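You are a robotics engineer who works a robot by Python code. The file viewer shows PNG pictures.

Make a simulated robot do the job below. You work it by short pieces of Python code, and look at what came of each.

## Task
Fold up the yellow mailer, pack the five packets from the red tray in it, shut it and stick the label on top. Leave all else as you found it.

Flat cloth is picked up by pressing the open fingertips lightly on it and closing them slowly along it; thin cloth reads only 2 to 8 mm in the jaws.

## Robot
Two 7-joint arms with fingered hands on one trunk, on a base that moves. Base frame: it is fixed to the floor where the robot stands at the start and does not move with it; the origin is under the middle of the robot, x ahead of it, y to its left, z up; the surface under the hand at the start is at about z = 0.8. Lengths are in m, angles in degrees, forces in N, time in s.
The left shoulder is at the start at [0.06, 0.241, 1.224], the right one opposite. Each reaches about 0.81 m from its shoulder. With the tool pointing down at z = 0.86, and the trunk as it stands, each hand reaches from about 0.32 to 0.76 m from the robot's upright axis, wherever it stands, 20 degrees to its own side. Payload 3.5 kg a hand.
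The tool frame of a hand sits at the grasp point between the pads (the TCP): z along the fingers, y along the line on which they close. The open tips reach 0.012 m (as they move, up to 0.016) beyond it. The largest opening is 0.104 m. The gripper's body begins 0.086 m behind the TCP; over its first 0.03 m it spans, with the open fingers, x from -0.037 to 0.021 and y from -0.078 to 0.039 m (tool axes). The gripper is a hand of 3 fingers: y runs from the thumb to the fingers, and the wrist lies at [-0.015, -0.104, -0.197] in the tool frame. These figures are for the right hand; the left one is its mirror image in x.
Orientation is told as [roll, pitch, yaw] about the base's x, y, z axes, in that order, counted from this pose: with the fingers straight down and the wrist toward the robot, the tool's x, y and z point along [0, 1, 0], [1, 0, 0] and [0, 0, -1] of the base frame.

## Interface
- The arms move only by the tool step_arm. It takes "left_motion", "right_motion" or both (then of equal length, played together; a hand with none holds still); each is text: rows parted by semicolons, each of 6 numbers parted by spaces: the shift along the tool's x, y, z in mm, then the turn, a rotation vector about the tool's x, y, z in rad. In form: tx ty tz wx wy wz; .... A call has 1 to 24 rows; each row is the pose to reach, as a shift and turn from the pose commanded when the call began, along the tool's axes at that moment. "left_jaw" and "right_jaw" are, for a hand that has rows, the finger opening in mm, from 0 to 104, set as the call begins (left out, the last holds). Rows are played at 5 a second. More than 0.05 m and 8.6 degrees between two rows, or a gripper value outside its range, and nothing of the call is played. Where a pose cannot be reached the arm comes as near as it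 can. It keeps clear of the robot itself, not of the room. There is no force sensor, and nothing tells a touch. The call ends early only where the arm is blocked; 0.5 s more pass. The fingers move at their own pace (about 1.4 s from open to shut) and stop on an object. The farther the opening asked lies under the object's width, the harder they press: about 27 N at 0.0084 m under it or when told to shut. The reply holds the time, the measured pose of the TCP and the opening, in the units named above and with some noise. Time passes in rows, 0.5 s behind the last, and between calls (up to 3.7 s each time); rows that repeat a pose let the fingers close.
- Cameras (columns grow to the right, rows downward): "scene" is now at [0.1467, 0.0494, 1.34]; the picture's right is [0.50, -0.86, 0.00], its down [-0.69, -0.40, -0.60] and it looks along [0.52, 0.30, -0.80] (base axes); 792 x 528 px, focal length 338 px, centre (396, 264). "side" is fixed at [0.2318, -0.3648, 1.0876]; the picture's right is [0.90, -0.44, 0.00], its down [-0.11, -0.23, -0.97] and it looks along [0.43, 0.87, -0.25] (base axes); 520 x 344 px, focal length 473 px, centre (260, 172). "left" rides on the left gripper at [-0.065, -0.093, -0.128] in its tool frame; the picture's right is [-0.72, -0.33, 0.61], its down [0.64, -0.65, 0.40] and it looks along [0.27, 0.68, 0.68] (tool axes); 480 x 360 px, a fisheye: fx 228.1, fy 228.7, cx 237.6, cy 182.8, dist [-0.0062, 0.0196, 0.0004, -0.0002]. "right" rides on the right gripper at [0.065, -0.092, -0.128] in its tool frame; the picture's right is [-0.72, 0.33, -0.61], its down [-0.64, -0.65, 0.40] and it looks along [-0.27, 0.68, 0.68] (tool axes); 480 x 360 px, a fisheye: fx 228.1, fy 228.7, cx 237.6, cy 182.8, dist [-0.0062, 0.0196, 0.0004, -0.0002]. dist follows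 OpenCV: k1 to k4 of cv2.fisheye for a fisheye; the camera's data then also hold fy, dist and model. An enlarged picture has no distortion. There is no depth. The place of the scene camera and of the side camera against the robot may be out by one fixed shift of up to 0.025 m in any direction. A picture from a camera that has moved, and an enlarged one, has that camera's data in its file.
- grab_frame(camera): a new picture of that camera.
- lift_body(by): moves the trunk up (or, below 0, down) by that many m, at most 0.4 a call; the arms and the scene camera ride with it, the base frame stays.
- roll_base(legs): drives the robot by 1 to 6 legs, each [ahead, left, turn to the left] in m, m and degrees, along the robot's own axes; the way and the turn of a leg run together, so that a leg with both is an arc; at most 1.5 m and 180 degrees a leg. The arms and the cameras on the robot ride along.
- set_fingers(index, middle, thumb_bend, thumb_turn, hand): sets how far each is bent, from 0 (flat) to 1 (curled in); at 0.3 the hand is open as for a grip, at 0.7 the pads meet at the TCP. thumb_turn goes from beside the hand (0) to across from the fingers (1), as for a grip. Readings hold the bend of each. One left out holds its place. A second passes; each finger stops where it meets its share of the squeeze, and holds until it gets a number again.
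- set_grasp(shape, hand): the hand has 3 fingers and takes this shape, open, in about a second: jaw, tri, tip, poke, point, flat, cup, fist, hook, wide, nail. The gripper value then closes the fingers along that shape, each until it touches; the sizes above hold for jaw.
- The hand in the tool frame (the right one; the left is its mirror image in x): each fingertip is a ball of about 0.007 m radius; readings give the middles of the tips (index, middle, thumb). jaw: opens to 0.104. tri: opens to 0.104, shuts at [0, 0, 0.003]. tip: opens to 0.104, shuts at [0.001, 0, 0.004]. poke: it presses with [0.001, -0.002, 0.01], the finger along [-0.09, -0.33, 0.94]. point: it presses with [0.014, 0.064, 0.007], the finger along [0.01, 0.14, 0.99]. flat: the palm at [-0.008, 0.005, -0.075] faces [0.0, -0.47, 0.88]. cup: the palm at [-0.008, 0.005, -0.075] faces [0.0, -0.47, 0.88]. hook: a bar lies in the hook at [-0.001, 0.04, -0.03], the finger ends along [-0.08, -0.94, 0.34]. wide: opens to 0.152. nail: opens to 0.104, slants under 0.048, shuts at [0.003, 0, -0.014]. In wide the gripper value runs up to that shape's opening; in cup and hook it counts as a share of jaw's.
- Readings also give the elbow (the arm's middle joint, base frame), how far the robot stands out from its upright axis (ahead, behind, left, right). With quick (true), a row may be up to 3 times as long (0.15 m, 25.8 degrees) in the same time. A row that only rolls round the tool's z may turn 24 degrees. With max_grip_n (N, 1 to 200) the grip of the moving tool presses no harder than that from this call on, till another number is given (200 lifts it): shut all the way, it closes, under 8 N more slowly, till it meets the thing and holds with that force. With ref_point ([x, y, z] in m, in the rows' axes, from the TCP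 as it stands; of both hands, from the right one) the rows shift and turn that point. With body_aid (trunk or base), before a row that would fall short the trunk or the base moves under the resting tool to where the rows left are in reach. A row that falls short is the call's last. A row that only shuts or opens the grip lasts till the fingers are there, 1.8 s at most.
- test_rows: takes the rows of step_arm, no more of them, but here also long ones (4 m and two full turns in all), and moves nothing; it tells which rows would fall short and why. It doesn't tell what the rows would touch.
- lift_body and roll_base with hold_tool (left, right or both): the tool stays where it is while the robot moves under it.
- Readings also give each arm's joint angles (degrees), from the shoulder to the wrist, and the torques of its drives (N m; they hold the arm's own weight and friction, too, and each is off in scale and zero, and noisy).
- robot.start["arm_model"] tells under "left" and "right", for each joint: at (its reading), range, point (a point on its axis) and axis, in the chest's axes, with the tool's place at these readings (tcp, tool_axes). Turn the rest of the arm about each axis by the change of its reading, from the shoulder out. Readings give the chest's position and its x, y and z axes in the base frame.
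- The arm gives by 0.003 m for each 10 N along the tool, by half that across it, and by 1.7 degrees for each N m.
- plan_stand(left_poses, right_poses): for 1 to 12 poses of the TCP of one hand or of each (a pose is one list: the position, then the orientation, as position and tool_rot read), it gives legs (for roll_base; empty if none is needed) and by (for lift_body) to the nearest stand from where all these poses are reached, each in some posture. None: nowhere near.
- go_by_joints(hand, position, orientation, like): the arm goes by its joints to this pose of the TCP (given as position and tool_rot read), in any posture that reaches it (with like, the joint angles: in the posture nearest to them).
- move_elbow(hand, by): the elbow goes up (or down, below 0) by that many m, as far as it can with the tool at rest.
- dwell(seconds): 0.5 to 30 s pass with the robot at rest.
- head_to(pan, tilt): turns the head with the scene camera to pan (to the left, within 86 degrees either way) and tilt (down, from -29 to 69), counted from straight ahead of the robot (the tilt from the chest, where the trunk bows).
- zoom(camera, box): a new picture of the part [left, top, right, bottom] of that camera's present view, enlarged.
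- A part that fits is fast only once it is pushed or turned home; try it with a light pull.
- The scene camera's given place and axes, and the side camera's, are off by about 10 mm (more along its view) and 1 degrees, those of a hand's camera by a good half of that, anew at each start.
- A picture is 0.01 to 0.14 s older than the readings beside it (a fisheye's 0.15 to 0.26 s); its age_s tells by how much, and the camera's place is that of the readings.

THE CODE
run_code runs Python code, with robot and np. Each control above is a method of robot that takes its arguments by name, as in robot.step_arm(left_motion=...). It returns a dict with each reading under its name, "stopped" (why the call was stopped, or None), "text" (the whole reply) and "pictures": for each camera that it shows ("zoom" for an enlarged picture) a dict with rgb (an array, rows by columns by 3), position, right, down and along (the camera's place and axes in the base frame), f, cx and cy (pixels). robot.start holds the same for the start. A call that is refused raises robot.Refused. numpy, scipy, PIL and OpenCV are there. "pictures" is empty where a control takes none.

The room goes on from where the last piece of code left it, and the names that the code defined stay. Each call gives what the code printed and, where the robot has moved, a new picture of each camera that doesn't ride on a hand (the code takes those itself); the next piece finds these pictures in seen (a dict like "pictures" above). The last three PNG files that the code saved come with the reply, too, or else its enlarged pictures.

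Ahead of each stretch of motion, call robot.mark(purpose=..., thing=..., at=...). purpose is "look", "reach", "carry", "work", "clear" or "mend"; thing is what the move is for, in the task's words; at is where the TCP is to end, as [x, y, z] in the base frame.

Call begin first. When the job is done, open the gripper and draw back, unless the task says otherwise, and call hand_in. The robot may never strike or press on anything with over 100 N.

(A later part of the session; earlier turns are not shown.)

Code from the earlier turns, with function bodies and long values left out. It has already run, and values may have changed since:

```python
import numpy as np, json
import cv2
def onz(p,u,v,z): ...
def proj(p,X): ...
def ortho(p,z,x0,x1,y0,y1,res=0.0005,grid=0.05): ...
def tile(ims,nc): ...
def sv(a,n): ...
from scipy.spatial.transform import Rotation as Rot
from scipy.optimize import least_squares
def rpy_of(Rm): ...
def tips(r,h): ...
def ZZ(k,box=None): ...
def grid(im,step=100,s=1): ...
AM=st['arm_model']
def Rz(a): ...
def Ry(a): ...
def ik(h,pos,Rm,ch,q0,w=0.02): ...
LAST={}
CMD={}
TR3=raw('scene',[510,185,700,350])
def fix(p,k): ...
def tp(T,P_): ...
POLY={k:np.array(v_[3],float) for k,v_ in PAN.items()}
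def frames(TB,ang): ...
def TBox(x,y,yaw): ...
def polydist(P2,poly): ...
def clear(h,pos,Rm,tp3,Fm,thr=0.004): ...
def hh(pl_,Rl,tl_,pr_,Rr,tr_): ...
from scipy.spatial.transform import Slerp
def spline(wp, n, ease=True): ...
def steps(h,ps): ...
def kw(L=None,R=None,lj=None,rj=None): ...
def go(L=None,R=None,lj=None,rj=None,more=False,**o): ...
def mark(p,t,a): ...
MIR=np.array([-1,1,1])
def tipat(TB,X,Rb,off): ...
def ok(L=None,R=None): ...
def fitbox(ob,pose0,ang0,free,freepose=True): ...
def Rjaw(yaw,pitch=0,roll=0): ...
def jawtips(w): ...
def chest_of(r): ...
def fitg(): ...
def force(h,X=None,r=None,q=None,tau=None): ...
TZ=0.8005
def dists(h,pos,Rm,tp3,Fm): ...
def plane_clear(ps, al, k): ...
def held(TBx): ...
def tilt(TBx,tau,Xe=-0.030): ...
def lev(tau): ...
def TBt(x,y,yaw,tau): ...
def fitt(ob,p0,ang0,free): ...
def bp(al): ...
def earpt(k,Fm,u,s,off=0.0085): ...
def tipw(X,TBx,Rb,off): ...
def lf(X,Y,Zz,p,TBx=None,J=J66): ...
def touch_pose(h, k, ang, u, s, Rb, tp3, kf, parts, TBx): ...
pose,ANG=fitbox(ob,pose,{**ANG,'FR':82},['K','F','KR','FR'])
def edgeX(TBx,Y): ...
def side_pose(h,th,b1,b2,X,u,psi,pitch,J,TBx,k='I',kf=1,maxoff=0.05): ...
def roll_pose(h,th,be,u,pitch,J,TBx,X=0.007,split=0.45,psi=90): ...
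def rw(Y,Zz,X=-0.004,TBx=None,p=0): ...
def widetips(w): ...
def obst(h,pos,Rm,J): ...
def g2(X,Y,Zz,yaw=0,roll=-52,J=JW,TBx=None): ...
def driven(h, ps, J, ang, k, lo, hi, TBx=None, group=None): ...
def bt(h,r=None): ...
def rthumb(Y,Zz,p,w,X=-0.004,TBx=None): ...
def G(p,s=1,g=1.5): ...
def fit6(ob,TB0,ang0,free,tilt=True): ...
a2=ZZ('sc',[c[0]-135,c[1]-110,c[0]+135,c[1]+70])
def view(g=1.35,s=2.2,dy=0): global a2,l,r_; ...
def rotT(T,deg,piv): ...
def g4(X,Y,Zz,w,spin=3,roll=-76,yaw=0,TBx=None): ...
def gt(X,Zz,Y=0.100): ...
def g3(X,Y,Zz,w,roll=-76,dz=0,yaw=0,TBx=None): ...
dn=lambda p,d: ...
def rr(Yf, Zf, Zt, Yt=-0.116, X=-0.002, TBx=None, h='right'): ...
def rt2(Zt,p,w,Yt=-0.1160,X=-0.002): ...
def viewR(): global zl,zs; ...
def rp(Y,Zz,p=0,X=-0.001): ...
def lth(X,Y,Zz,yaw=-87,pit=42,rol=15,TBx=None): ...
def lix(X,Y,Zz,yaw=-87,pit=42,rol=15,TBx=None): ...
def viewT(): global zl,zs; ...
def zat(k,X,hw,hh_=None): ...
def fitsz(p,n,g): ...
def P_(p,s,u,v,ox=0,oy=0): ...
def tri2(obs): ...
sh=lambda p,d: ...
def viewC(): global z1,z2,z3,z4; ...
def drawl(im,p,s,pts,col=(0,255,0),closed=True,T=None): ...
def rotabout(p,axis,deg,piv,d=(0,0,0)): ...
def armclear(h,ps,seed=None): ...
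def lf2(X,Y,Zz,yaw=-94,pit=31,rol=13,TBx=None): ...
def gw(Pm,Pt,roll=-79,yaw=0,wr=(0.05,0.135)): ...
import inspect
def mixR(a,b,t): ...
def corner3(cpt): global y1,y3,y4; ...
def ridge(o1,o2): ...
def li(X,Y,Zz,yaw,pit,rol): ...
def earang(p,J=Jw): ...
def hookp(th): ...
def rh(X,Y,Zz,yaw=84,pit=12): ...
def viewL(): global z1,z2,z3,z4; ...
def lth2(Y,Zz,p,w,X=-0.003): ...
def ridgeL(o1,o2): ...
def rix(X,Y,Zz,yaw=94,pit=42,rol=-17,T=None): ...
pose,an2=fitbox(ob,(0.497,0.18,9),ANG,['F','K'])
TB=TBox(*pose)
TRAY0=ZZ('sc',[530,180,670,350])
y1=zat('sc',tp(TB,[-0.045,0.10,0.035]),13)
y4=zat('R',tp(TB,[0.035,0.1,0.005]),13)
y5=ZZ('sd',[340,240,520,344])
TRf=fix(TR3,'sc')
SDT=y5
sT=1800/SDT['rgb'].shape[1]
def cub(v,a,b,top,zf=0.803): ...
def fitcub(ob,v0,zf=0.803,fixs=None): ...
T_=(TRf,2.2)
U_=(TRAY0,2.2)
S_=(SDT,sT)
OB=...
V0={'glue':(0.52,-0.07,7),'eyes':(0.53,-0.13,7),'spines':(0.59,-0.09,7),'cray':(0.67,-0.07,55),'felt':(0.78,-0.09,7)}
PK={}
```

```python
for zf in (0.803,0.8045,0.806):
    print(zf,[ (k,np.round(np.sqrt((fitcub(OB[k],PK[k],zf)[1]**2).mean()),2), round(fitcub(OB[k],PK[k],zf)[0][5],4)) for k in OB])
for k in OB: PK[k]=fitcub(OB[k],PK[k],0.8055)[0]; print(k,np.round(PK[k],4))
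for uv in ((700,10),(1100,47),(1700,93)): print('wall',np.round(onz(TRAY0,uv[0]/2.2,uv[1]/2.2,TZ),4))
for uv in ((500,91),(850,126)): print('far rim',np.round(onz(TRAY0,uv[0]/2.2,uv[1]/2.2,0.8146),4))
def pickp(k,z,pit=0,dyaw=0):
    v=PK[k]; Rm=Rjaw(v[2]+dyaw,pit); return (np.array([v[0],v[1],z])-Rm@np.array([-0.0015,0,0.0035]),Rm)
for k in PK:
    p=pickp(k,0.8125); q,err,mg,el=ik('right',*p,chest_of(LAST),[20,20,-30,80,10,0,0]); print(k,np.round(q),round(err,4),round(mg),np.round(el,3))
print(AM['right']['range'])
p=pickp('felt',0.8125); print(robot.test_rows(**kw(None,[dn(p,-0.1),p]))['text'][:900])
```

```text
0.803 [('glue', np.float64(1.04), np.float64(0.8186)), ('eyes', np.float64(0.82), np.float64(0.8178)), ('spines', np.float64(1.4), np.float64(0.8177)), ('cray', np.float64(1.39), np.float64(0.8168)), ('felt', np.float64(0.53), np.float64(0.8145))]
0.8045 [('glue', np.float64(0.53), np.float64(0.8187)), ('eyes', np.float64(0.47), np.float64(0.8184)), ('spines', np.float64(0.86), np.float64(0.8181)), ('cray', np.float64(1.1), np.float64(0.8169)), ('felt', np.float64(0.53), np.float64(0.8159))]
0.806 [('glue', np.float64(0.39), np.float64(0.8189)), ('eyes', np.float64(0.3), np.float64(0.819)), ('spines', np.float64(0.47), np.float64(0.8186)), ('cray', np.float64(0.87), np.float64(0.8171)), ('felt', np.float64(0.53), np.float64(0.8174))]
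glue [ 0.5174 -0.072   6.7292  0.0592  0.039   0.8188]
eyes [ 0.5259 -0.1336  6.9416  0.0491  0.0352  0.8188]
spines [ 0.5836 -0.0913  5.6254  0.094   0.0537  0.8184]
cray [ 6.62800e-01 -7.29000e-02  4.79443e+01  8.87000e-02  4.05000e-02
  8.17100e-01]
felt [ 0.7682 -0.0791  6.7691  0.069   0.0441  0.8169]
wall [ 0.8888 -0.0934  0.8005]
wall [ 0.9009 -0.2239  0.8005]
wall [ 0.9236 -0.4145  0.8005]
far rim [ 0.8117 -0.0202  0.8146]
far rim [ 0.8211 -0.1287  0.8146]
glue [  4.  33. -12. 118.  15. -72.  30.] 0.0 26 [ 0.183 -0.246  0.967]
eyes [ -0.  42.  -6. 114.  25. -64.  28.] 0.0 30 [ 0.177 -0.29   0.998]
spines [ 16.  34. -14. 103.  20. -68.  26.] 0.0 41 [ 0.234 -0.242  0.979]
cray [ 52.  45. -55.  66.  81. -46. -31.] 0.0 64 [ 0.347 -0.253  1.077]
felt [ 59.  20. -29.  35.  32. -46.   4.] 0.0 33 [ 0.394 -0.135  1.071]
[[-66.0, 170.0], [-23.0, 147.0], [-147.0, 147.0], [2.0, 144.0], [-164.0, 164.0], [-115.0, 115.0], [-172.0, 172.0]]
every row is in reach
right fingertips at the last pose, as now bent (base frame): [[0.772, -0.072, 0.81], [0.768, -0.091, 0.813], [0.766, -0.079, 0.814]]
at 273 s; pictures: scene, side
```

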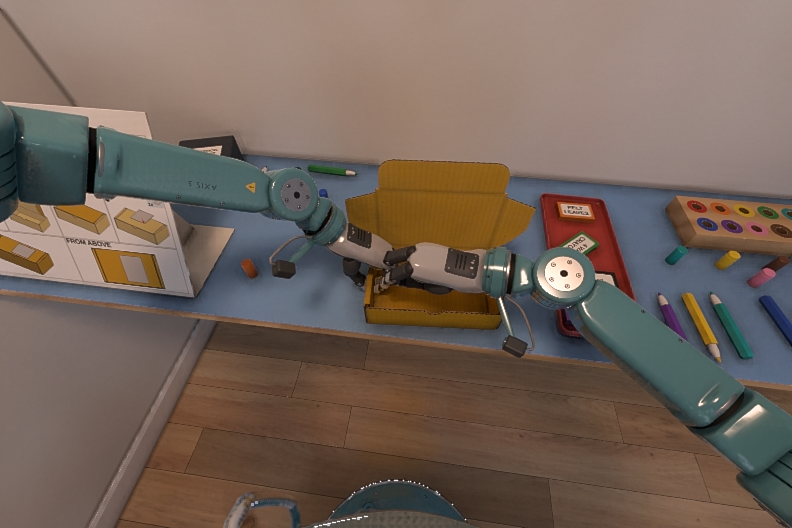

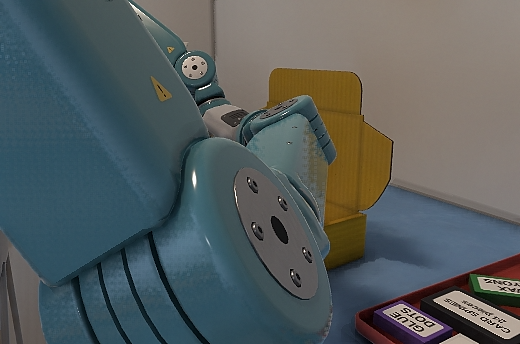

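```python
ob=[(a2,2.2,680,548,'F',(0.057,-0.1045,0)),(a2,2.2,684,645,'LO',(0,0.065,0)),(a2,2.2,1521,686,'RO',(0,-0.065,0)),(a2,2.2,1075,567,'F',(0.057,-0.0125,0)),(a2,2.2,1166,571,'F',(0.057,0.0125,0))]
ANG.update({'LS':90,'LI':90,'F':85,'K':90.7})
pose,an2=fitbox(ob,pose,ANG,[]); TB=TBox(*pose); iT=np.linalg.inv(TB); Fm=frames(TB,ANG)
OFF=np.array([-0.001,-0.0005,0.0035])
def placep(X,Y,Zz,pit=0,yaw=90,rol=-6): return tipat(TB,(X,Y,Zz),Rjaw(yaw,pit,rol),OFF)
Fw={k:v for k,v in Fm.items() if k!='base'}
for w,Ys in ((0.062,(0.024,0.03,0.036)),(0.054,(-0.03,-0.036,-0.042)),(0.046,(-0.036,-0.042))):
    for Y in Ys:
        for pit in ((0,6) if Y>0 else (0,-6)):
            print(w,Y,pit,[s for s in clear('right',*placep(0,Y,0.011,pit),jawtips(w),Fw,0.02) if s[:2] in('RI','LI','li','tu','DR','RS','LS')])
```

```text
pose [ 0.5035  0.1818 10.5252] {'F': 85.0, 'FR': 91.0, 'FL': 91.0, 'K': 90.7, 'lid': -0.5, 'DR': 2.5, 'KR': 91.0, 'KL': 91.0, 'RO': 90.0, 'RS': 90.0, 'RI': 90.0, 'DL': -0.8, 'LO': 90.0, 'LS': 90.0, 'LI': 90.0} res [0.7 0.5 0.8 1.9 1.6]
0.062 0.024 0 ['LS/middle1:10', 'LS/middle:10', 'LI/index1:20', 'LI/index:20', 'LI/middle1:10', 'LI/middle:10']
0.062 0.024 6 ['LS/middle1:14', 'LS/middle:14', 'LI/middle1:14', 'LI/middle:14']
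0.062 0.03 0 ['LS/index1:16', 'LS/index:16', 'LS/middle1:4', 'LS/middle:4', 'LI/index1:14', 'LI/index:14', 'LI/middle1:4', 'LI/middle:4']
0.062 0.03 6 ['LS/index1:18', 'LS/index:18', 'LS/middle1:8', 'LS/middle:8', 'LI/index1:18', 'LI/index:18', 'LI/middle1:8', 'LI/middle:8']
0.062 0.036 0 ['LS/index1:10', 'LS/index:10', 'LS/middle1:-1', 'LS/middle:-1', 'LI/index1:8', 'LI/index:8', 'LI/middle1:-2', 'LI/middle:-2']
0.062 0.036 6 ['LS/index1:13', 'LS/index:13', 'LS/middle1:2', 'LS/middle:2', 'LI/index1:12', 'LI/index:12', 'LI/middle1:2', 'LI/middle:2']
0.054 -0.03 0 ['RS/thumb1:14', 'RS/thumb:15', 'RI/thumb1:14', 'RI/thumb:15']
0.054 -0.03 -6 []
0.054 -0.036 0 ['RS/thumb1:8', 'RS/thumb:9', 'RI/thumb1:8', 'RI/thumb:9']
0.054 -0.036 -6 ['RS/thumb1:15', 'RS/thumb:15', 'RI/thumb1:15', 'RI/thumb:15']
0.054 -0.042 0 ['RS/thumb1:2', 'RS/thumb:3', 'RI/thumb1:2', 'RI/thumb:3']
0.054 -0.042 -6 ['RS/thumb1:9', 'RS/thumb:9', 'RI/thumb1:9', 'RI/thumb:9']
0.046 -0.036 0 ['RS/thumb1:9', 'RS/thumb:10', 'RI/thumb1:9', 'RI/thumb:10']
0.046 -0.036 -6 ['RS/thumb1:16', 'RS/thumb:17', 'RI/thumb1:16', 'RI/thumb:17']
0.046 -0.042 0 ['RS/thumb1:4', 'RS/thumb:5', 'RI/thumb1:4', 'RI/thumb:5']
0.046 -0.042 -6 ['RS/thumb1:10', 'RS/thumb:11', 'RI/thumb1:10', 'RI/thumb:11']
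at 273 s; pictures: none, as the robot has not moved
```

```python
def lidT(th,T=None): return frames(TB if T is None else T,{**ANG,'lid':th})['lid']
def flap_pose(h,th,ph,psi,al,u=0.085,v=0.037,back=0,rotf=1.0,rot0=0,off=0,T=None,tip=None):
    # point on the dust flap (off: along its outer normal), hand turned by psi about the crease, al below the horizontal
    T=TB if T is None else T; sg=1 if h=='left' else -1; k='DL' if h=='left' else 'DR'
    F_=frames(T,{**ANG,'lid':th,k:ph})[k]; P=tp(F_,[v,-sg*u,-off])
    Rb=Ry(-(rot0+rotf*th))@Rjaw(sg*psi,0,-sg*(90-al)); Rw=T[:3,:3]@Rb
    o=np.array([-0.001,0,0.0035]) if tip is None else np.array(tip)
    if h=='left': o=o*MIR
    return (P-Rw@(o+[0,0,back]),Rw)
pL=CMD['left']; pR=CMD['right']
wL=flap_pose('left',0,0,20,30,back=0.05); print(np.round(tp(iT,wL[0]),3),np.round(rpy_of(wL[1]),1))
Ls=[pL,dn(pL,-0.003)]+spline([dn(pL,-0.003),dn(pL,-0.045),(tp(TB,[-0.012,0.125,0.10]),mixR(pL[1],wL[1],0.17)),(tp(TB,[0.0,0.17,0.15]),mixR(pL[1],wL[1],0.6)),wL],22,ease=False)
def pickp(k,z,far=0,rol=-6):
    v=PK[k]; Rm=Rjaw(v[2],0,rol); return (np.array([v[0],v[1],z])+Rz(v[2])@[far,0,0]-Rm@OFF,Rm)
hv=pickp('spines',0.845,0.002)
Rs=spline([pR,(np.array([0.462,0.13,0.925]),mixR(pR[1],hv[1],0.35)),(np.array([0.51,-0.02,0.915]),mixR(pR[1],hv[1],0.75)),(hv[0]+[-0.008,0.008,0.022],hv[1]),hv],20)
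for i,a in enumerate(Ls):
    b=Rs[min(i,len(Rs)-1)]
    print(i,np.round(tp(iT,a[0])*1000),[s for s in clear('left',*a,widetips(0.04),Fw,0.012)],armclear('left',a)[0],np.round(b[0],3),clear('right',*b,jawtips(0.062),Fw,0.015),hh(*a,widetips(0.04),*b,jawtips(0.062))[0])
print(ok(Ls,Rs))
```

```text
[0.046 0.177 0.172] [-60.    0.   30.5]
0 [ -2. 105.  20.] ['table/middle:8'] 129 [0.449 0.233 0.908] [] 11
1 [ -2. 105.  23.] ['table/middle:11'] 130 [0.449 0.225 0.911] [] 12
2 [ -2. 105.  51.] [] 134 [0.45  0.214 0.914] [] 0
3 [ -2. 106.  69.] [] 136 [0.451 0.202 0.917] [] 7
4 [ -6. 110.  81.] [] 134 [0.453 0.186 0.92 ] [] 25
5 [-10. 117.  91.] [] 131 [0.456 0.168 0.923] [] 48
6 [-12. 124.  99.] [] 127 [0.459 0.146 0.925] [] 75
7 [-11. 130. 107.] [] 121 [0.463 0.122 0.925] [] 108
8 [-10. 135. 114.] [] 115 [0.47  0.093 0.924] [] 148
9 [ -9. 141. 120.] [] 110 [0.478 0.061 0.923] [] 191
10 [ -7. 147. 126.] [] 107 [0.488 0.03  0.921] [] 233
11 [ -6. 153. 132.] [] 106 [0.499 0.001 0.918] [] 270
12 [ -4. 159. 138.] [] 107 [ 0.511 -0.022  0.915] [] 303
13 [ -3. 163. 142.] [] 109 [ 0.527 -0.04   0.908] [] 331
14 [ -1. 167. 147.] [] 113 [ 0.545 -0.055  0.899] [] 334
15 [  0. 170. 150.] [] 118 [ 0.56  -0.067  0.889] [] 334
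16 [  2. 173. 154.] [] 124 [ 0.571 -0.076  0.879] [] 334
17 [  6. 175. 157.] [] 129 [ 0.578 -0.082  0.87 ] [] 335
18 [ 11. 176. 161.] [] 133 [ 0.583 -0.086  0.86 ] [] 342
19 [ 17. 177. 163.] [] 138 [ 0.586 -0.09   0.848] [] 344
20 [ 24. 178. 166.] [] 142 [ 0.586 -0.09   0.848] [] 342
21 [ 31. 178. 168.] [] 146 [ 0.586 -0.09   0.848] [] 341
22 [ 38. 178. 170.] [] 150 [ 0.586 -0.09   0.848] [] 340
23 [ 46. 177. 172.] [] 155 [ 0.586 -0.09   0.848] [] 339
True
at 273 s; pictures: scene, side
```

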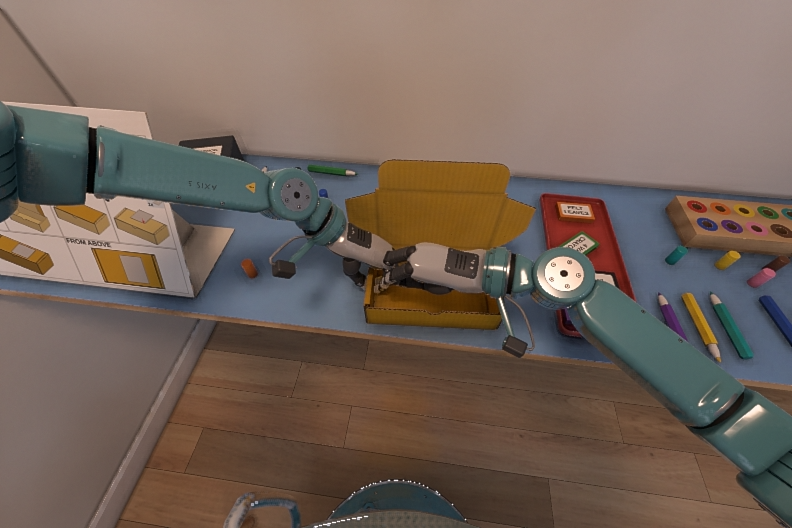

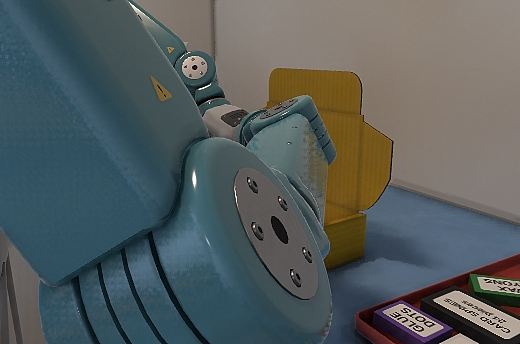

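```python
Ls=[pL,dn(pL,-0.001),dn(pL,-0.008),dn(pL,-0.022),dn(pL,-0.040)]+spline([dn(pL,-0.040),(tp(TB,[-0.005,0.112,0.086]),mixR(pL[1],wL[1],0.08)),(tp(TB,[-0.008,0.14,0.115]),mixR(pL[1],wL[1],0.3)),(tp(TB,[0.005,0.172,0.155]),mixR(pL[1],wL[1],0.68)),wL],19,ease=False)
Rs=spline([pR,(np.array([0.447,0.195,0.915]),mixR(pR[1],hv[1],0.1)),(np.array([0.462,0.11,0.925]),mixR(pR[1],hv[1],0.38)),(np.array([0.51,-0.02,0.915]),mixR(pR[1],hv[1],0.75)),(hv[0]+[-0.008,0.008,0.022],hv[1]),hv],20)
d=[hh(*a,widetips(0.04),*Rs[min(i,19)],jawtips(0.062))[0] for i,a in enumerate(Ls)]; print(d[:8],[clear('left',*a,widetips(0.04),Fw,0.008) for a in Ls[4:]])
assert min(d)>8 and ok(Ls,Rs)
mark('reach','packet',hv[0]); r=go(Ls,Rs,lj=40,rj=62,more=True)
def viewP(k,hw=75):
    global y1,y4,a2
    v=PK[k]; X=np.array([v[0],v[1],0.815]); y4=zat('R',X,hw); y2=zat('sd',X,70)
    ims=[]
    for p in (y4,y2):
        s=760/p['rgb'].shape[0]; im=np.ascontiguousarray(fitsz(p,760,1.7))
        for kk in PK:
            drawl(im,p,s,[cub(PK[kk],a,b,1) for a,b in ((1,1),(-1,1),(-1,-1),(1,-1))],T=np.eye(4))
        for t in tips(LAST,'right'):
            uv=(proj(p,t)+.5)*s-.5; cv2.circle(im,tuple(int(x) for x in uv),int(0.007*p['f']*s/np.linalg.norm(t-p['position'])),(255,255,0),1)
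        ims.append(im)
    sv(tile(ims,2),'b.png')
    a2=ZZ('sc',[330,170,570,330]); sv(grid(G(a2,2.2,1.4)),'a.png')
viewP('spines')
```

```text
[13, 20, 22, 24, 35, 55, 76, 105] [[], [], [], [], [], [], [], [], [], [], [], [], [], [], [], [], [], [], [], []]
t 278.0 stopped: None
left: p[0.515, 0.3618, 0.9718] r[-60.0, 0.0, 30.4] w0.0403 b[0.55, 0.54, 0.55, 1.0] q[71.1, 60.3, -94.0, 118.5, -5.5, -31.3, 153.5] dev mm [-1.5 -2.1 -0.3] deg [ 0.  -0.  -0.1]
   tips(tool) [[-0.0065, 0.0268, 0.0041], [0.0109, 0.026, 0.0034], [0.0001, -0.028, 0.0033]] tau [8.81, 2.05, 5.87, 2.45, -0.52, 0.06, -0.05] elbow [0.1506, 0.651, 1.1454]
right: p[0.5837, -0.0928, 0.8456] r[-5.9, -0.1, 5.9] w0.0622 b[0.46, 0.46, 0.47, 1.0] q[18.0, 32.0, -13.3, 107.8, 14.9, -77.6, 23.6] dev mm [-2.3 -3.1 -2.8] deg [ 0.1 -0.1  0.3]
   tips(tool) [[0.007, 0.0379, 0.0033], [-0.0118, 0.0382, 0.004], [0.0001, -0.0383, 0.0036]] tau [9.64, 4.34, 3.46, 4.91, -0.27, 0.44, 0.18] elbow [0.2417, -0.2314, 0.9749]
at 278 s; pictures: scene, side, a.png
```

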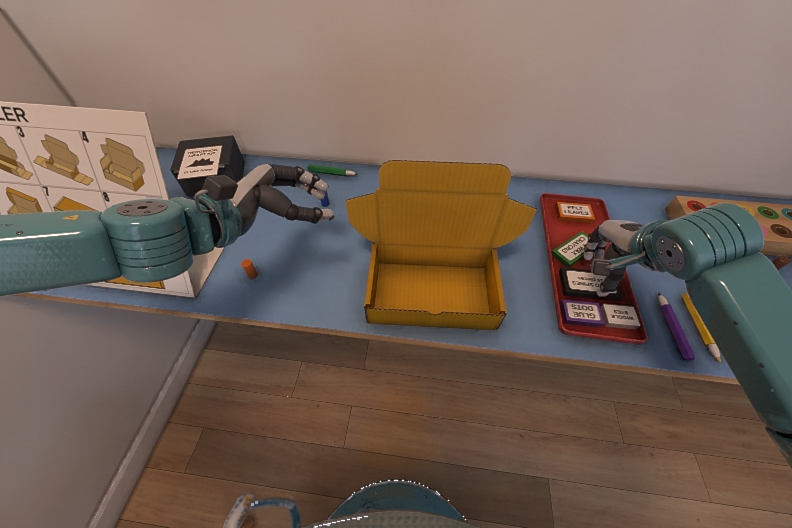

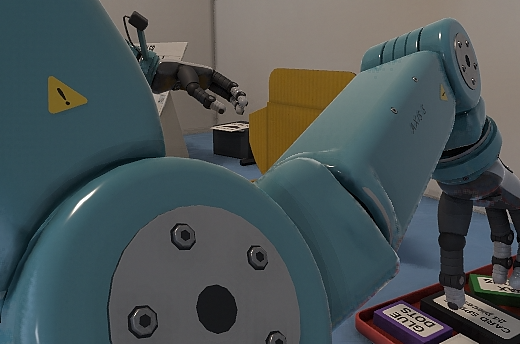

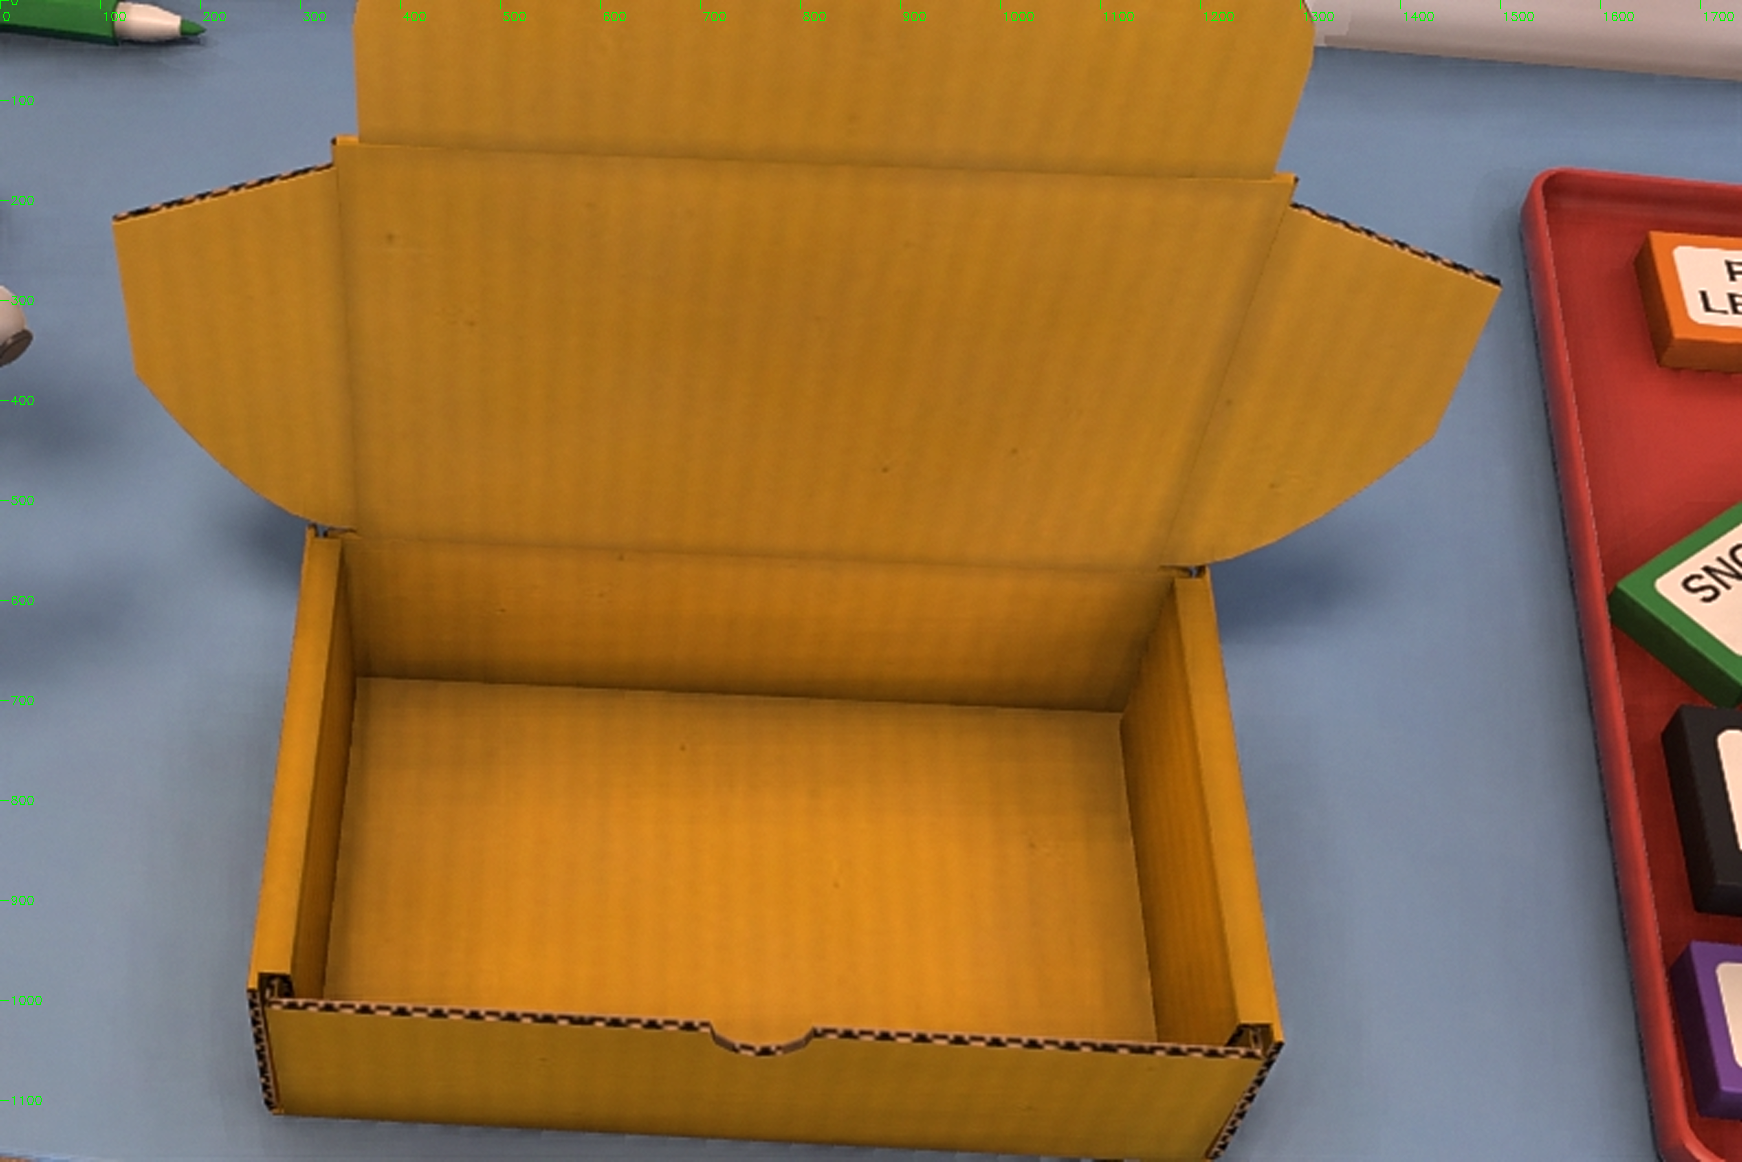

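View /workdir/runs/start0/b.png

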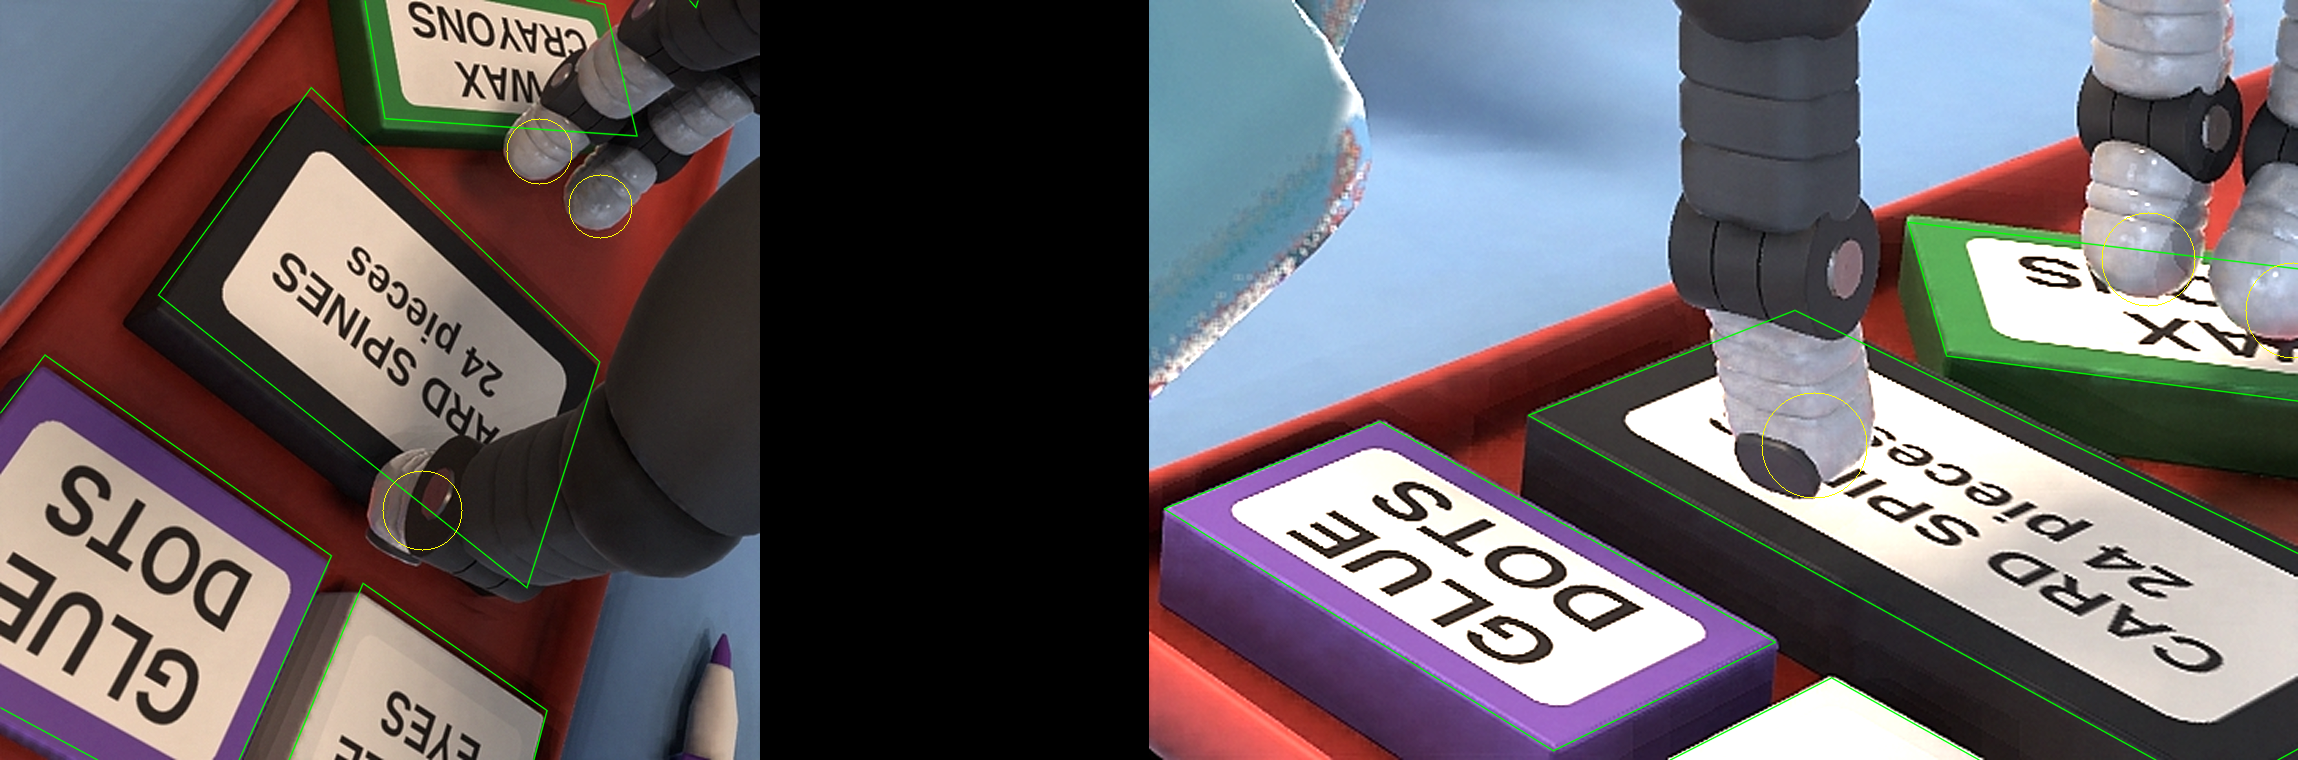

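```python
ob=[(a2,2.2,268,1001,'F',(0.057,-0.1045,0)),(a2,2.2,1262,1053,'F',(0.057,0.1045,0)),(a2,2.2,272,1108,'LO',(0,0.065,0)),(a2,2.2,1213,1157,'RO',(0,-0.065,0)),(a2,2.2,334,140,'lid',(0.124,0.0965,0)),(a2,2.2,1297,177,'lid',(0.124,-0.0965,0)),
    (a2,2.2,114,219,'DL',(0.0485,-0.1,0)),(a2,2.2,1500,285,'DR',(0.0485,0.1,0)),(a2,2.2,357,677,'base',(0.062,0.097,0.0015)),(a2,2.2,1121,713,'base',(0.062,-0.097,0.0015)),(a2,2.2,313,525,'LO',(0.057,-0.065,0)),(a2,2.2,1206,567,'RO',(0.057,0.065,0))]
pose,an2=fitbox(ob,pose,ANG,['F','lid','DL','DR']); TB=TBox(*pose); iT=np.linalg.inv(TB); ANG.update(an2); Fm=frames(TB,ANG); Fw={k:v for k,v in Fm.items() if k!='base'}
dev=np.array(LAST['right_position'])-CMD['right'][0]
g=pickp('spines',0.8137,0.0022); g=(g[0]-0.8*dev,g[1])
pR=CMD['right']
Rs=[(np.r_[pR[0][:2]*(1-a)+g[0][:2]*a,pR[0][2]*(1-b)+g[0][2]*b],g[1]) for a,b in ((0.6,0.25),(1,0.55),(1,0.8),(1,0.95),(1,1))]
mark('reach','packet',g[0]); r=go(None,Rs,more=True)
print(np.round(tips(LAST,'right'),4),force('right'))
def viewP(k,hw=75):
    global y1,y4,a2
    v=PK[k]; X=np.array([v[0],v[1],0.815]); y4=zat('R',X,hw); y2=zat('sd',X,70); ims=[]
    for p in (y4,y2):
        s=640/p['rgb'].shape[0]; im=np.ascontiguousarray(fitsz(p,640,1.7))
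        for kk in PK:
            drawl(im,p,s,[cub(PK[kk],a,b,1) for a,b in ((1,1),(-1,1),(-1,-1),(1,-1))],T=np.eye(4))
        ims.append(im)
    sv(tile(ims,2),'b.png')
viewP('spines')
```

```text
pose [ 0.5029  0.1806 10.2601] {'F': 85.5, 'FR': 91.0, 'FL': 91.0, 'K': 90.7, 'lid': -0.6, 'DR': 3.3, 'KR': 91.0, 'KL': 91.0, 'RO': 90.0, 'RS': 90.0, 'RI': 90.0, 'DL': 0.4, 'LO': 90.0, 'LS': 90.0, 'LI': 90.0} res [0.6 0.3 0.8 1.2 1.1 1.  0.6 0.3 2.8 2.9 0.7 0.9]
t 279.2 stopped: None
left: p[0.5148, 0.3617, 0.9718] r[-59.9, -0.2, 30.4] w0.0403 b[0.55, 0.54, 0.55, 1.0] q[71.1, 60.3, -94.1, 118.5, -5.6, -31.3, 153.5] dev mm [-1.7 -2.2 -0.3] deg [ 0.2 -0.1 -0.1]
   tips(tool) [[-0.0065, 0.0268, 0.0041], [0.0109, 0.026, 0.0034], [0.0001, -0.028, 0.0033]] tau [8.81, 2.59, 5.76, 2.08, -0.44, 0.15, -0.04] elbow [0.1506, 0.651, 1.1454]
right: p[0.5869, -0.0905, 0.8177] r[-5.9, 0.0, 5.9] w0.0622 b[0.46, 0.46, 0.47, 1.0] q[17.2, 30.4, -14.6, 103.3, 12.8, -72.8, 23.6] dev mm [-1.1 -3.4 -1.6] deg [0.1 0.  0.3]
   tips(tool) [[0.007, 0.0379, 0.0033], [-0.0118, 0.0382, 0.004], [0.0001, -0.0383, 0.0036]] tau [9.46, 4.58, 3.24, 4.76, -0.33, 0.51, 0.2] elbow [0.2401, -0.2236, 0.9686]
[[ 0.6239 -0.08    0.8137]
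 [ 0.6261 -0.0987  0.8149]
 [ 0.5488 -0.0947  0.8141]] [ 0.1 -0.4  0.1]
at 279 s; pictures: scene, side, b.png
```

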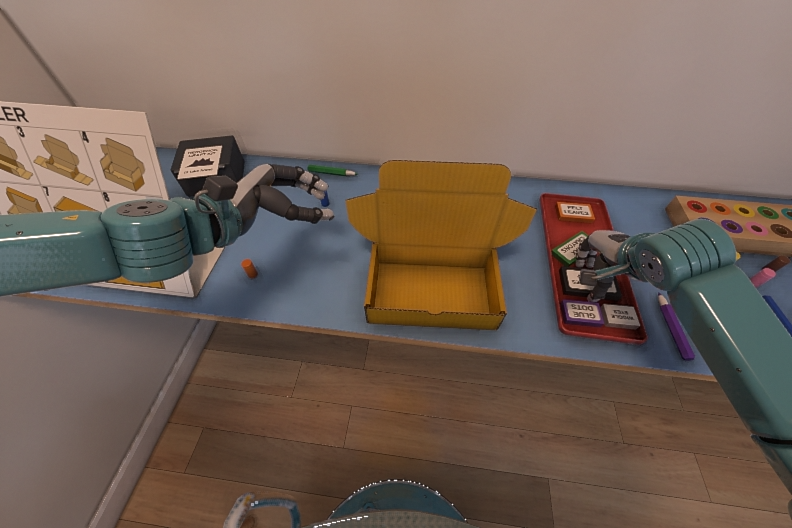

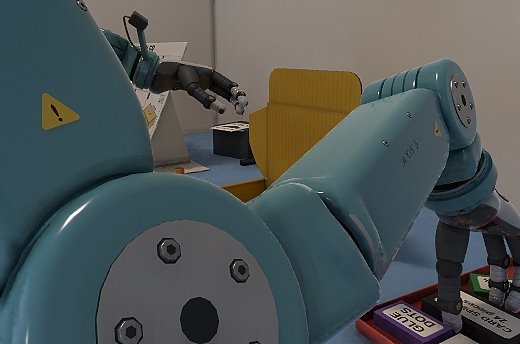

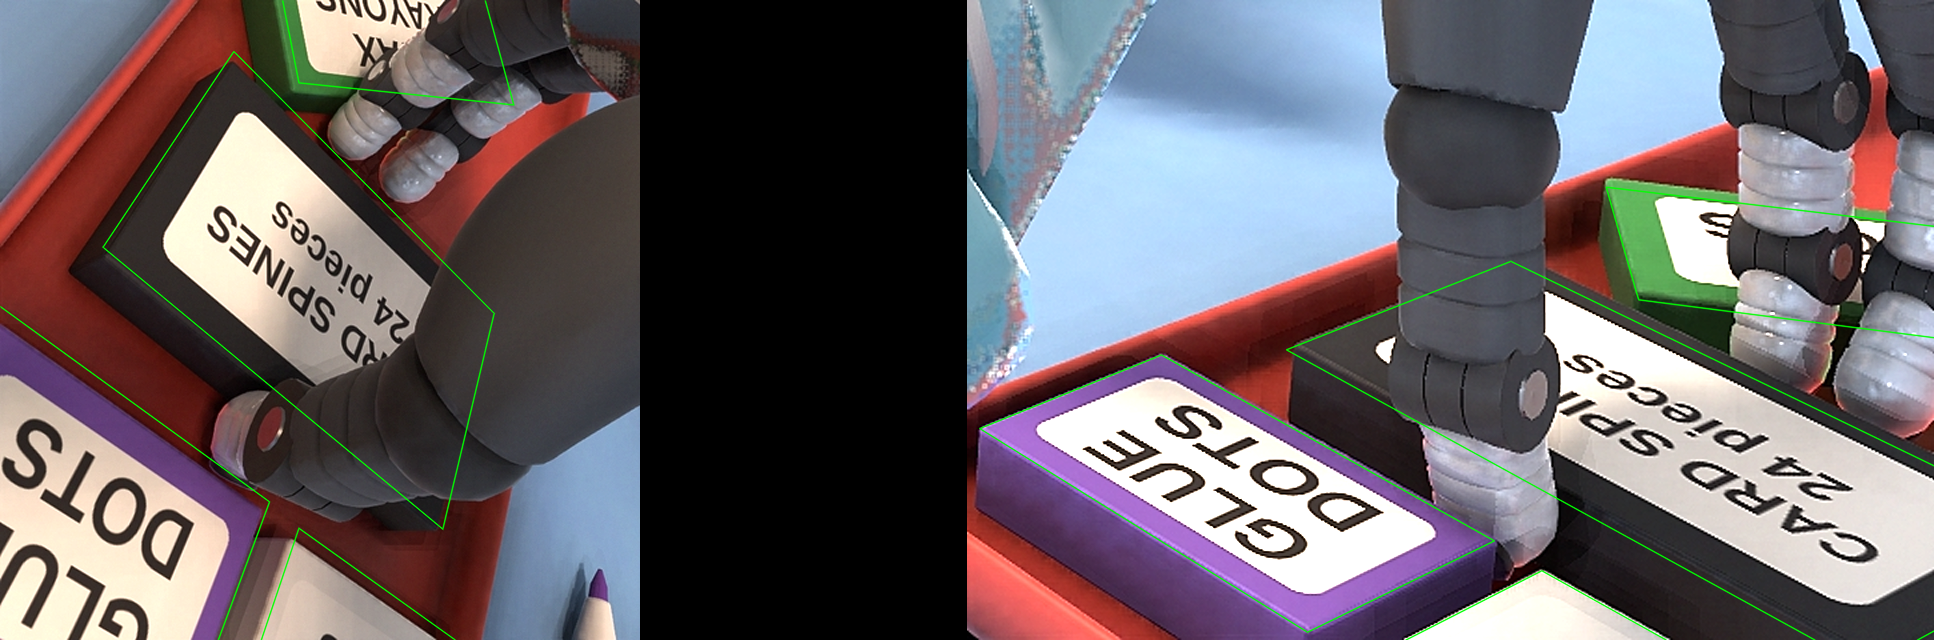

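```python
def pkclear(k,g,p):
    v=PK[k]; pts=np.array([cub(v,a,b,t,0.806) for a in np.linspace(-1,1,5) for b in (-1,0,1) for t in (0,1)])
    Pw=p[0]+(pts-g[0])@g[1]@p[1].T; o=[]
    for kk,T in Fw.items():
        l=(Pw-T[:3,3])@T[:3,:3]; d=(np.hypot(polydist(l[:,:2],POLY[kk]),l[:,2])-0.0015).min(); o.append((round(d*1000),kk))
    return min(o)
def carry_rows(k,tgt,n=21,hold=2):
    p0=CMD['right']; ab=dn(tgt,-(0.0885-(tgt[0][2]-TZ)))
    mid1=np.array([min(0.60,p0[0][0]-0.02),min(p0[0][1],-0.075)+0.005,0.878])
    wps=[p0,dn(p0,-0.022)]
    wps.append((mid1 if p0[0][0]>0.56 else p0[0]+[-0.003,0.02,0.06],mixR(p0[1],tgt[1],0.42 if p0[0][0]>0.65 else 0.22)))
    wps+=[(np.array([0.513,0.03,0.893]),mixR(p0[1],tgt[1],0.72)),(ab[0]+[0.002,-0.022,0.002],tgt[1]),dn(tgt,-(0.06-(tgt[0][2]-TZ))),tgt]
    return [p0]*hold+spline(wps,n)
def report(k,Rs,w):
    g=Rs[0]
    for i,p in enumerate(Rs): print(i,np.round(p[0],3),round(rpy_of(p[1])[2]),pkclear(k,g,p),clear('right',*p,jawtips(w),Fw,0.012))
tg=placep(0.001,0.029,0.0128)
Rs=carry_rows('spines',tg,22); report('spines',Rs,0.054); print(ok(None,Rs),steps('right',Rs))
```

```text
0 [ 0.588 -0.087  0.819] 6 (123, 'RO') ['table/index:8']
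1 [ 0.588 -0.087  0.819] 6 (123, 'RO') ['table/index:8']
2 [ 0.588 -0.087  0.834] 6 (119, 'DR') []
3 [ 0.588 -0.087  0.844] 7 (113, 'DR') []
4 [ 0.586 -0.087  0.853] 10 (107, 'DR') []
5 [ 0.582 -0.086  0.863] 15 (100, 'DR') []
6 [ 0.576 -0.085  0.871] 20 (94, 'DR') []
7 [ 0.569 -0.083  0.877] 25 (91, 'DR') []
8 [ 0.562 -0.078  0.881] 32 (89, 'DR') []
9 [ 0.552 -0.067  0.885] 39 (86, 'DR') []
10 [ 0.541 -0.049  0.888] 47 (77, 'RO') []
11 [ 0.53  -0.026  0.891] 56 (55, 'RO') []
12 [0.52  0.001 0.892] 65 (33, 'RO') []
13 [0.513 0.029 0.893] 73 (20, 'RO') []
14 [0.509 0.061 0.893] 80 (19, 'RI') []
15 [0.506 0.099 0.893] 85 (18, 'lid') []
16 [0.503 0.135 0.892] 91 (16, 'lid') []
17 [0.501 0.165 0.892] 96 (14, 'lid') []
18 [0.499 0.186 0.891] 100 (13, 'lid') []
19 [0.498 0.203 0.878] 100 (12, 'lid') []
20 [0.497 0.21  0.859] 100 (11, 'K') []
21 [0.497 0.21  0.845] 100 (11, 'K') []
22 [0.497 0.21  0.83 ] 100 (11, 'K') ['LS/middle1:9', 'LS/middle:9', 'LI/middle1:9', 'LI/middle:9']
23 [0.497 0.21  0.817] 100 (11, 'K') ['KL/middle1:12', 'KL/middle:12', 'LS/middle1:7', 'LS/middle:7', 'LI/middle1:7', 'LI/middle:7', 'table/index:5']
NOT OK [(38, np.float64(8.7))] every row is in reach
right fingertips at the last pose, as now bent (base frame): [[0.484, 0.244, 0.811], [0.501, 0.247, 0.813], [0.504, 0.169, 0.813]]
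False (38, np.float64(8.7))
at 279 s; pictures: scene, side
```

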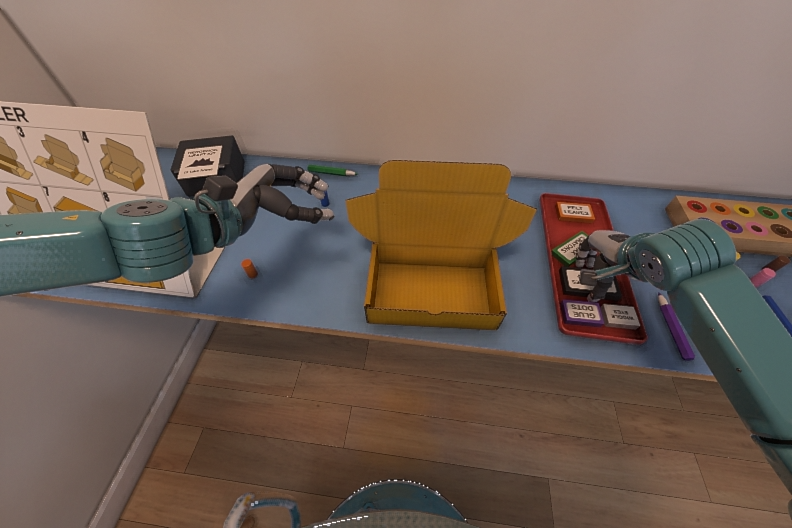

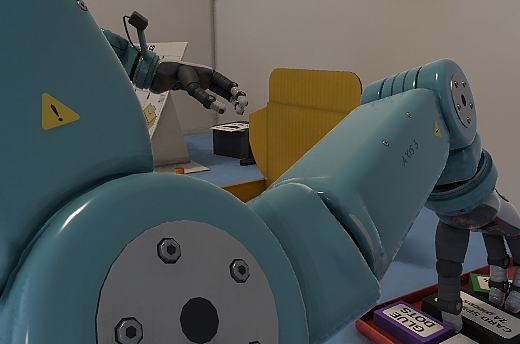

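```python
def timed(wp,vmax=0.042,wmax=8.35,v0=0.006,v1=0.003,acc=0.008,N=400):
    D=[wp[0]]+spline(wp,N,ease=False); P=np.array([d[0] for d in D]); Rs_=Rot.from_matrix([d[1] for d in D])
    dl=np.linalg.norm(np.diff(P,axis=0),axis=1); da=np.degrees((Rs_[1:]*Rs_[:-1].inv()).magnitude())
    ds=np.maximum(np.maximum(dl,da*vmax/wmax),1e-7); s=np.r_[0,np.cumsum(ds)]; S=s[-1]; sm=(s[1:]+s[:-1])/2
    v=np.minimum(vmax,np.minimum(np.sqrt(v0**2/4+2*acc*sm),np.sqrt(v1**2/4+2*acc*0.8*(S-sm))))
    t=np.r_[0,np.cumsum(ds/v)]; n=int(np.ceil(t[-1])); ti=np.arange(1,n+1)*t[-1]/n
    x=np.interp(ti,t,np.arange(N+1)); sl=Slerp(np.arange(N+1),Rs_)
    return [(np.array([np.interp(xx,np.arange(N+1),P[:,j]) for j in range(3)]),sl(min(xx,N)).as_matrix()) for xx in x]
def carry_wps(tgt,p0=None):
    p0=p0 or CMD['right']; zt=tgt[0][2]-TZ; ab=dn(tgt,-(0.086-zt))
    mid1=np.array([min(0.62,p0[0][0]-0.02),min(p0[0][1],-0.075)+0.005,0.876])
    wps=[p0,(p0[0]+[0,0,0.020],p0[1])]
    wps.append((mid1 if p0[0][0]>0.56 else p0[0]+[-0.003,0.022,0.056],mixR(p0[1],tgt[1],0.36 if p0[0][0]>0.65 else 0.24)))
    return wps+[(np.array([0.513,0.02,0.892]),mixR(p0[1],tgt[1],0.62)),(ab[0]+[0.001,-0.022,0.002],mixR(p0[1],tgt[1],0.97)),dn(tgt,-(0.062-zt)),tgt]
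Rs=[CMD['right']]+timed(carry_wps(tg),acc=0.010)
print(len(Rs),steps('right',Rs),min(pkclear('spines',Rs[0],p) for p in Rs),[np.round(p[0][2],3) for p in Rs])
assert len(Rs)<=24 and ok(None,Rs)
mark('carry','packet',tg[0]); r=go(None,Rs,rj=0,max_grip_n=10,more=True)
print(bt('right'),force('right'))
def viewB():
    global a2,y4
    a2=ZZ('sc',[330,170,570,330]); sv(grid(G(a2,2.2,1.4)),'a.png'); y4=zat('R',np.array(LAST['right_position']),90); y1=ZZ('sc',[530,180,670,350])
    sv(tile([fitsz(y4,700,1.7),fitsz(y1,700,1.4)[:,:900]],2)[:,:1900],'b.png')
viewB()
```

```text
19 (41, np.float64(8.2)) (11, 'K') [np.float64(0.819), np.float64(0.827), np.float64(0.842), np.float64(0.855), np.float64(0.867), np.float64(0.876), np.float64(0.881), np.float64(0.886), np.float64(0.89), np.float64(0.892), np.float64(0.892), np.float64(0.892), np.float64(0.891), np.float64(0.89), np.float64(0.883), np.float64(0.858), np.float64(0.836), np.float64(0.823), np.float64(0.817)]
t 283.9 stopped: None
left: p[0.5146, 0.3617, 0.9719] r[-59.9, -0.2, 30.4] w0.0403 b[0.55, 0.54, 0.55, 1.0] q[71.2, 60.3, -94.1, 118.5, -5.6, -31.3, 153.4] dev mm [-1.9 -2.2 -0.2] deg [ 0.2 -0.1 -0.1]
   tips(tool) [[-0.0065, 0.0268, 0.0041], [0.0109, 0.026, 0.0034], [0.0001, -0.028, 0.0033]] tau [8.37, 2.33, 5.81, 2.29, -0.48, 0.14, -0.04] elbow [0.1506, 0.651, 1.1454]
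right: p[0.497, 0.207, 0.8161] r[-6.2, 0.0, 100.2] w0.0495 b[0.51, 0.52, 0.5, 1.0] q[41.6, 14.1, -45.9, 83.5, 57.7, -70.3, -50.9] dev mm [-0.3 -2.5 -0.6] deg [ 0.  -0.2 -0.1]
   tips(tool) [[0.0057, 0.031, 0.0042], [-0.0106, 0.0314, 0.0028], [0.0002, -0.0333, 0.0038]] tau [12.6, -0.8, 2.93, 3.89, 0.17, 0.07, 0.17] elbow [0.33, -0.1124, 0.9924]
[[-6.3 58.1 10.8]
 [ 9.8 58.5 14. ]
 [-0.9 -6.2 11.8]] [0.1 0.7 1.7]
at 284 s; pictures: scene, side, a.png, b.png
```

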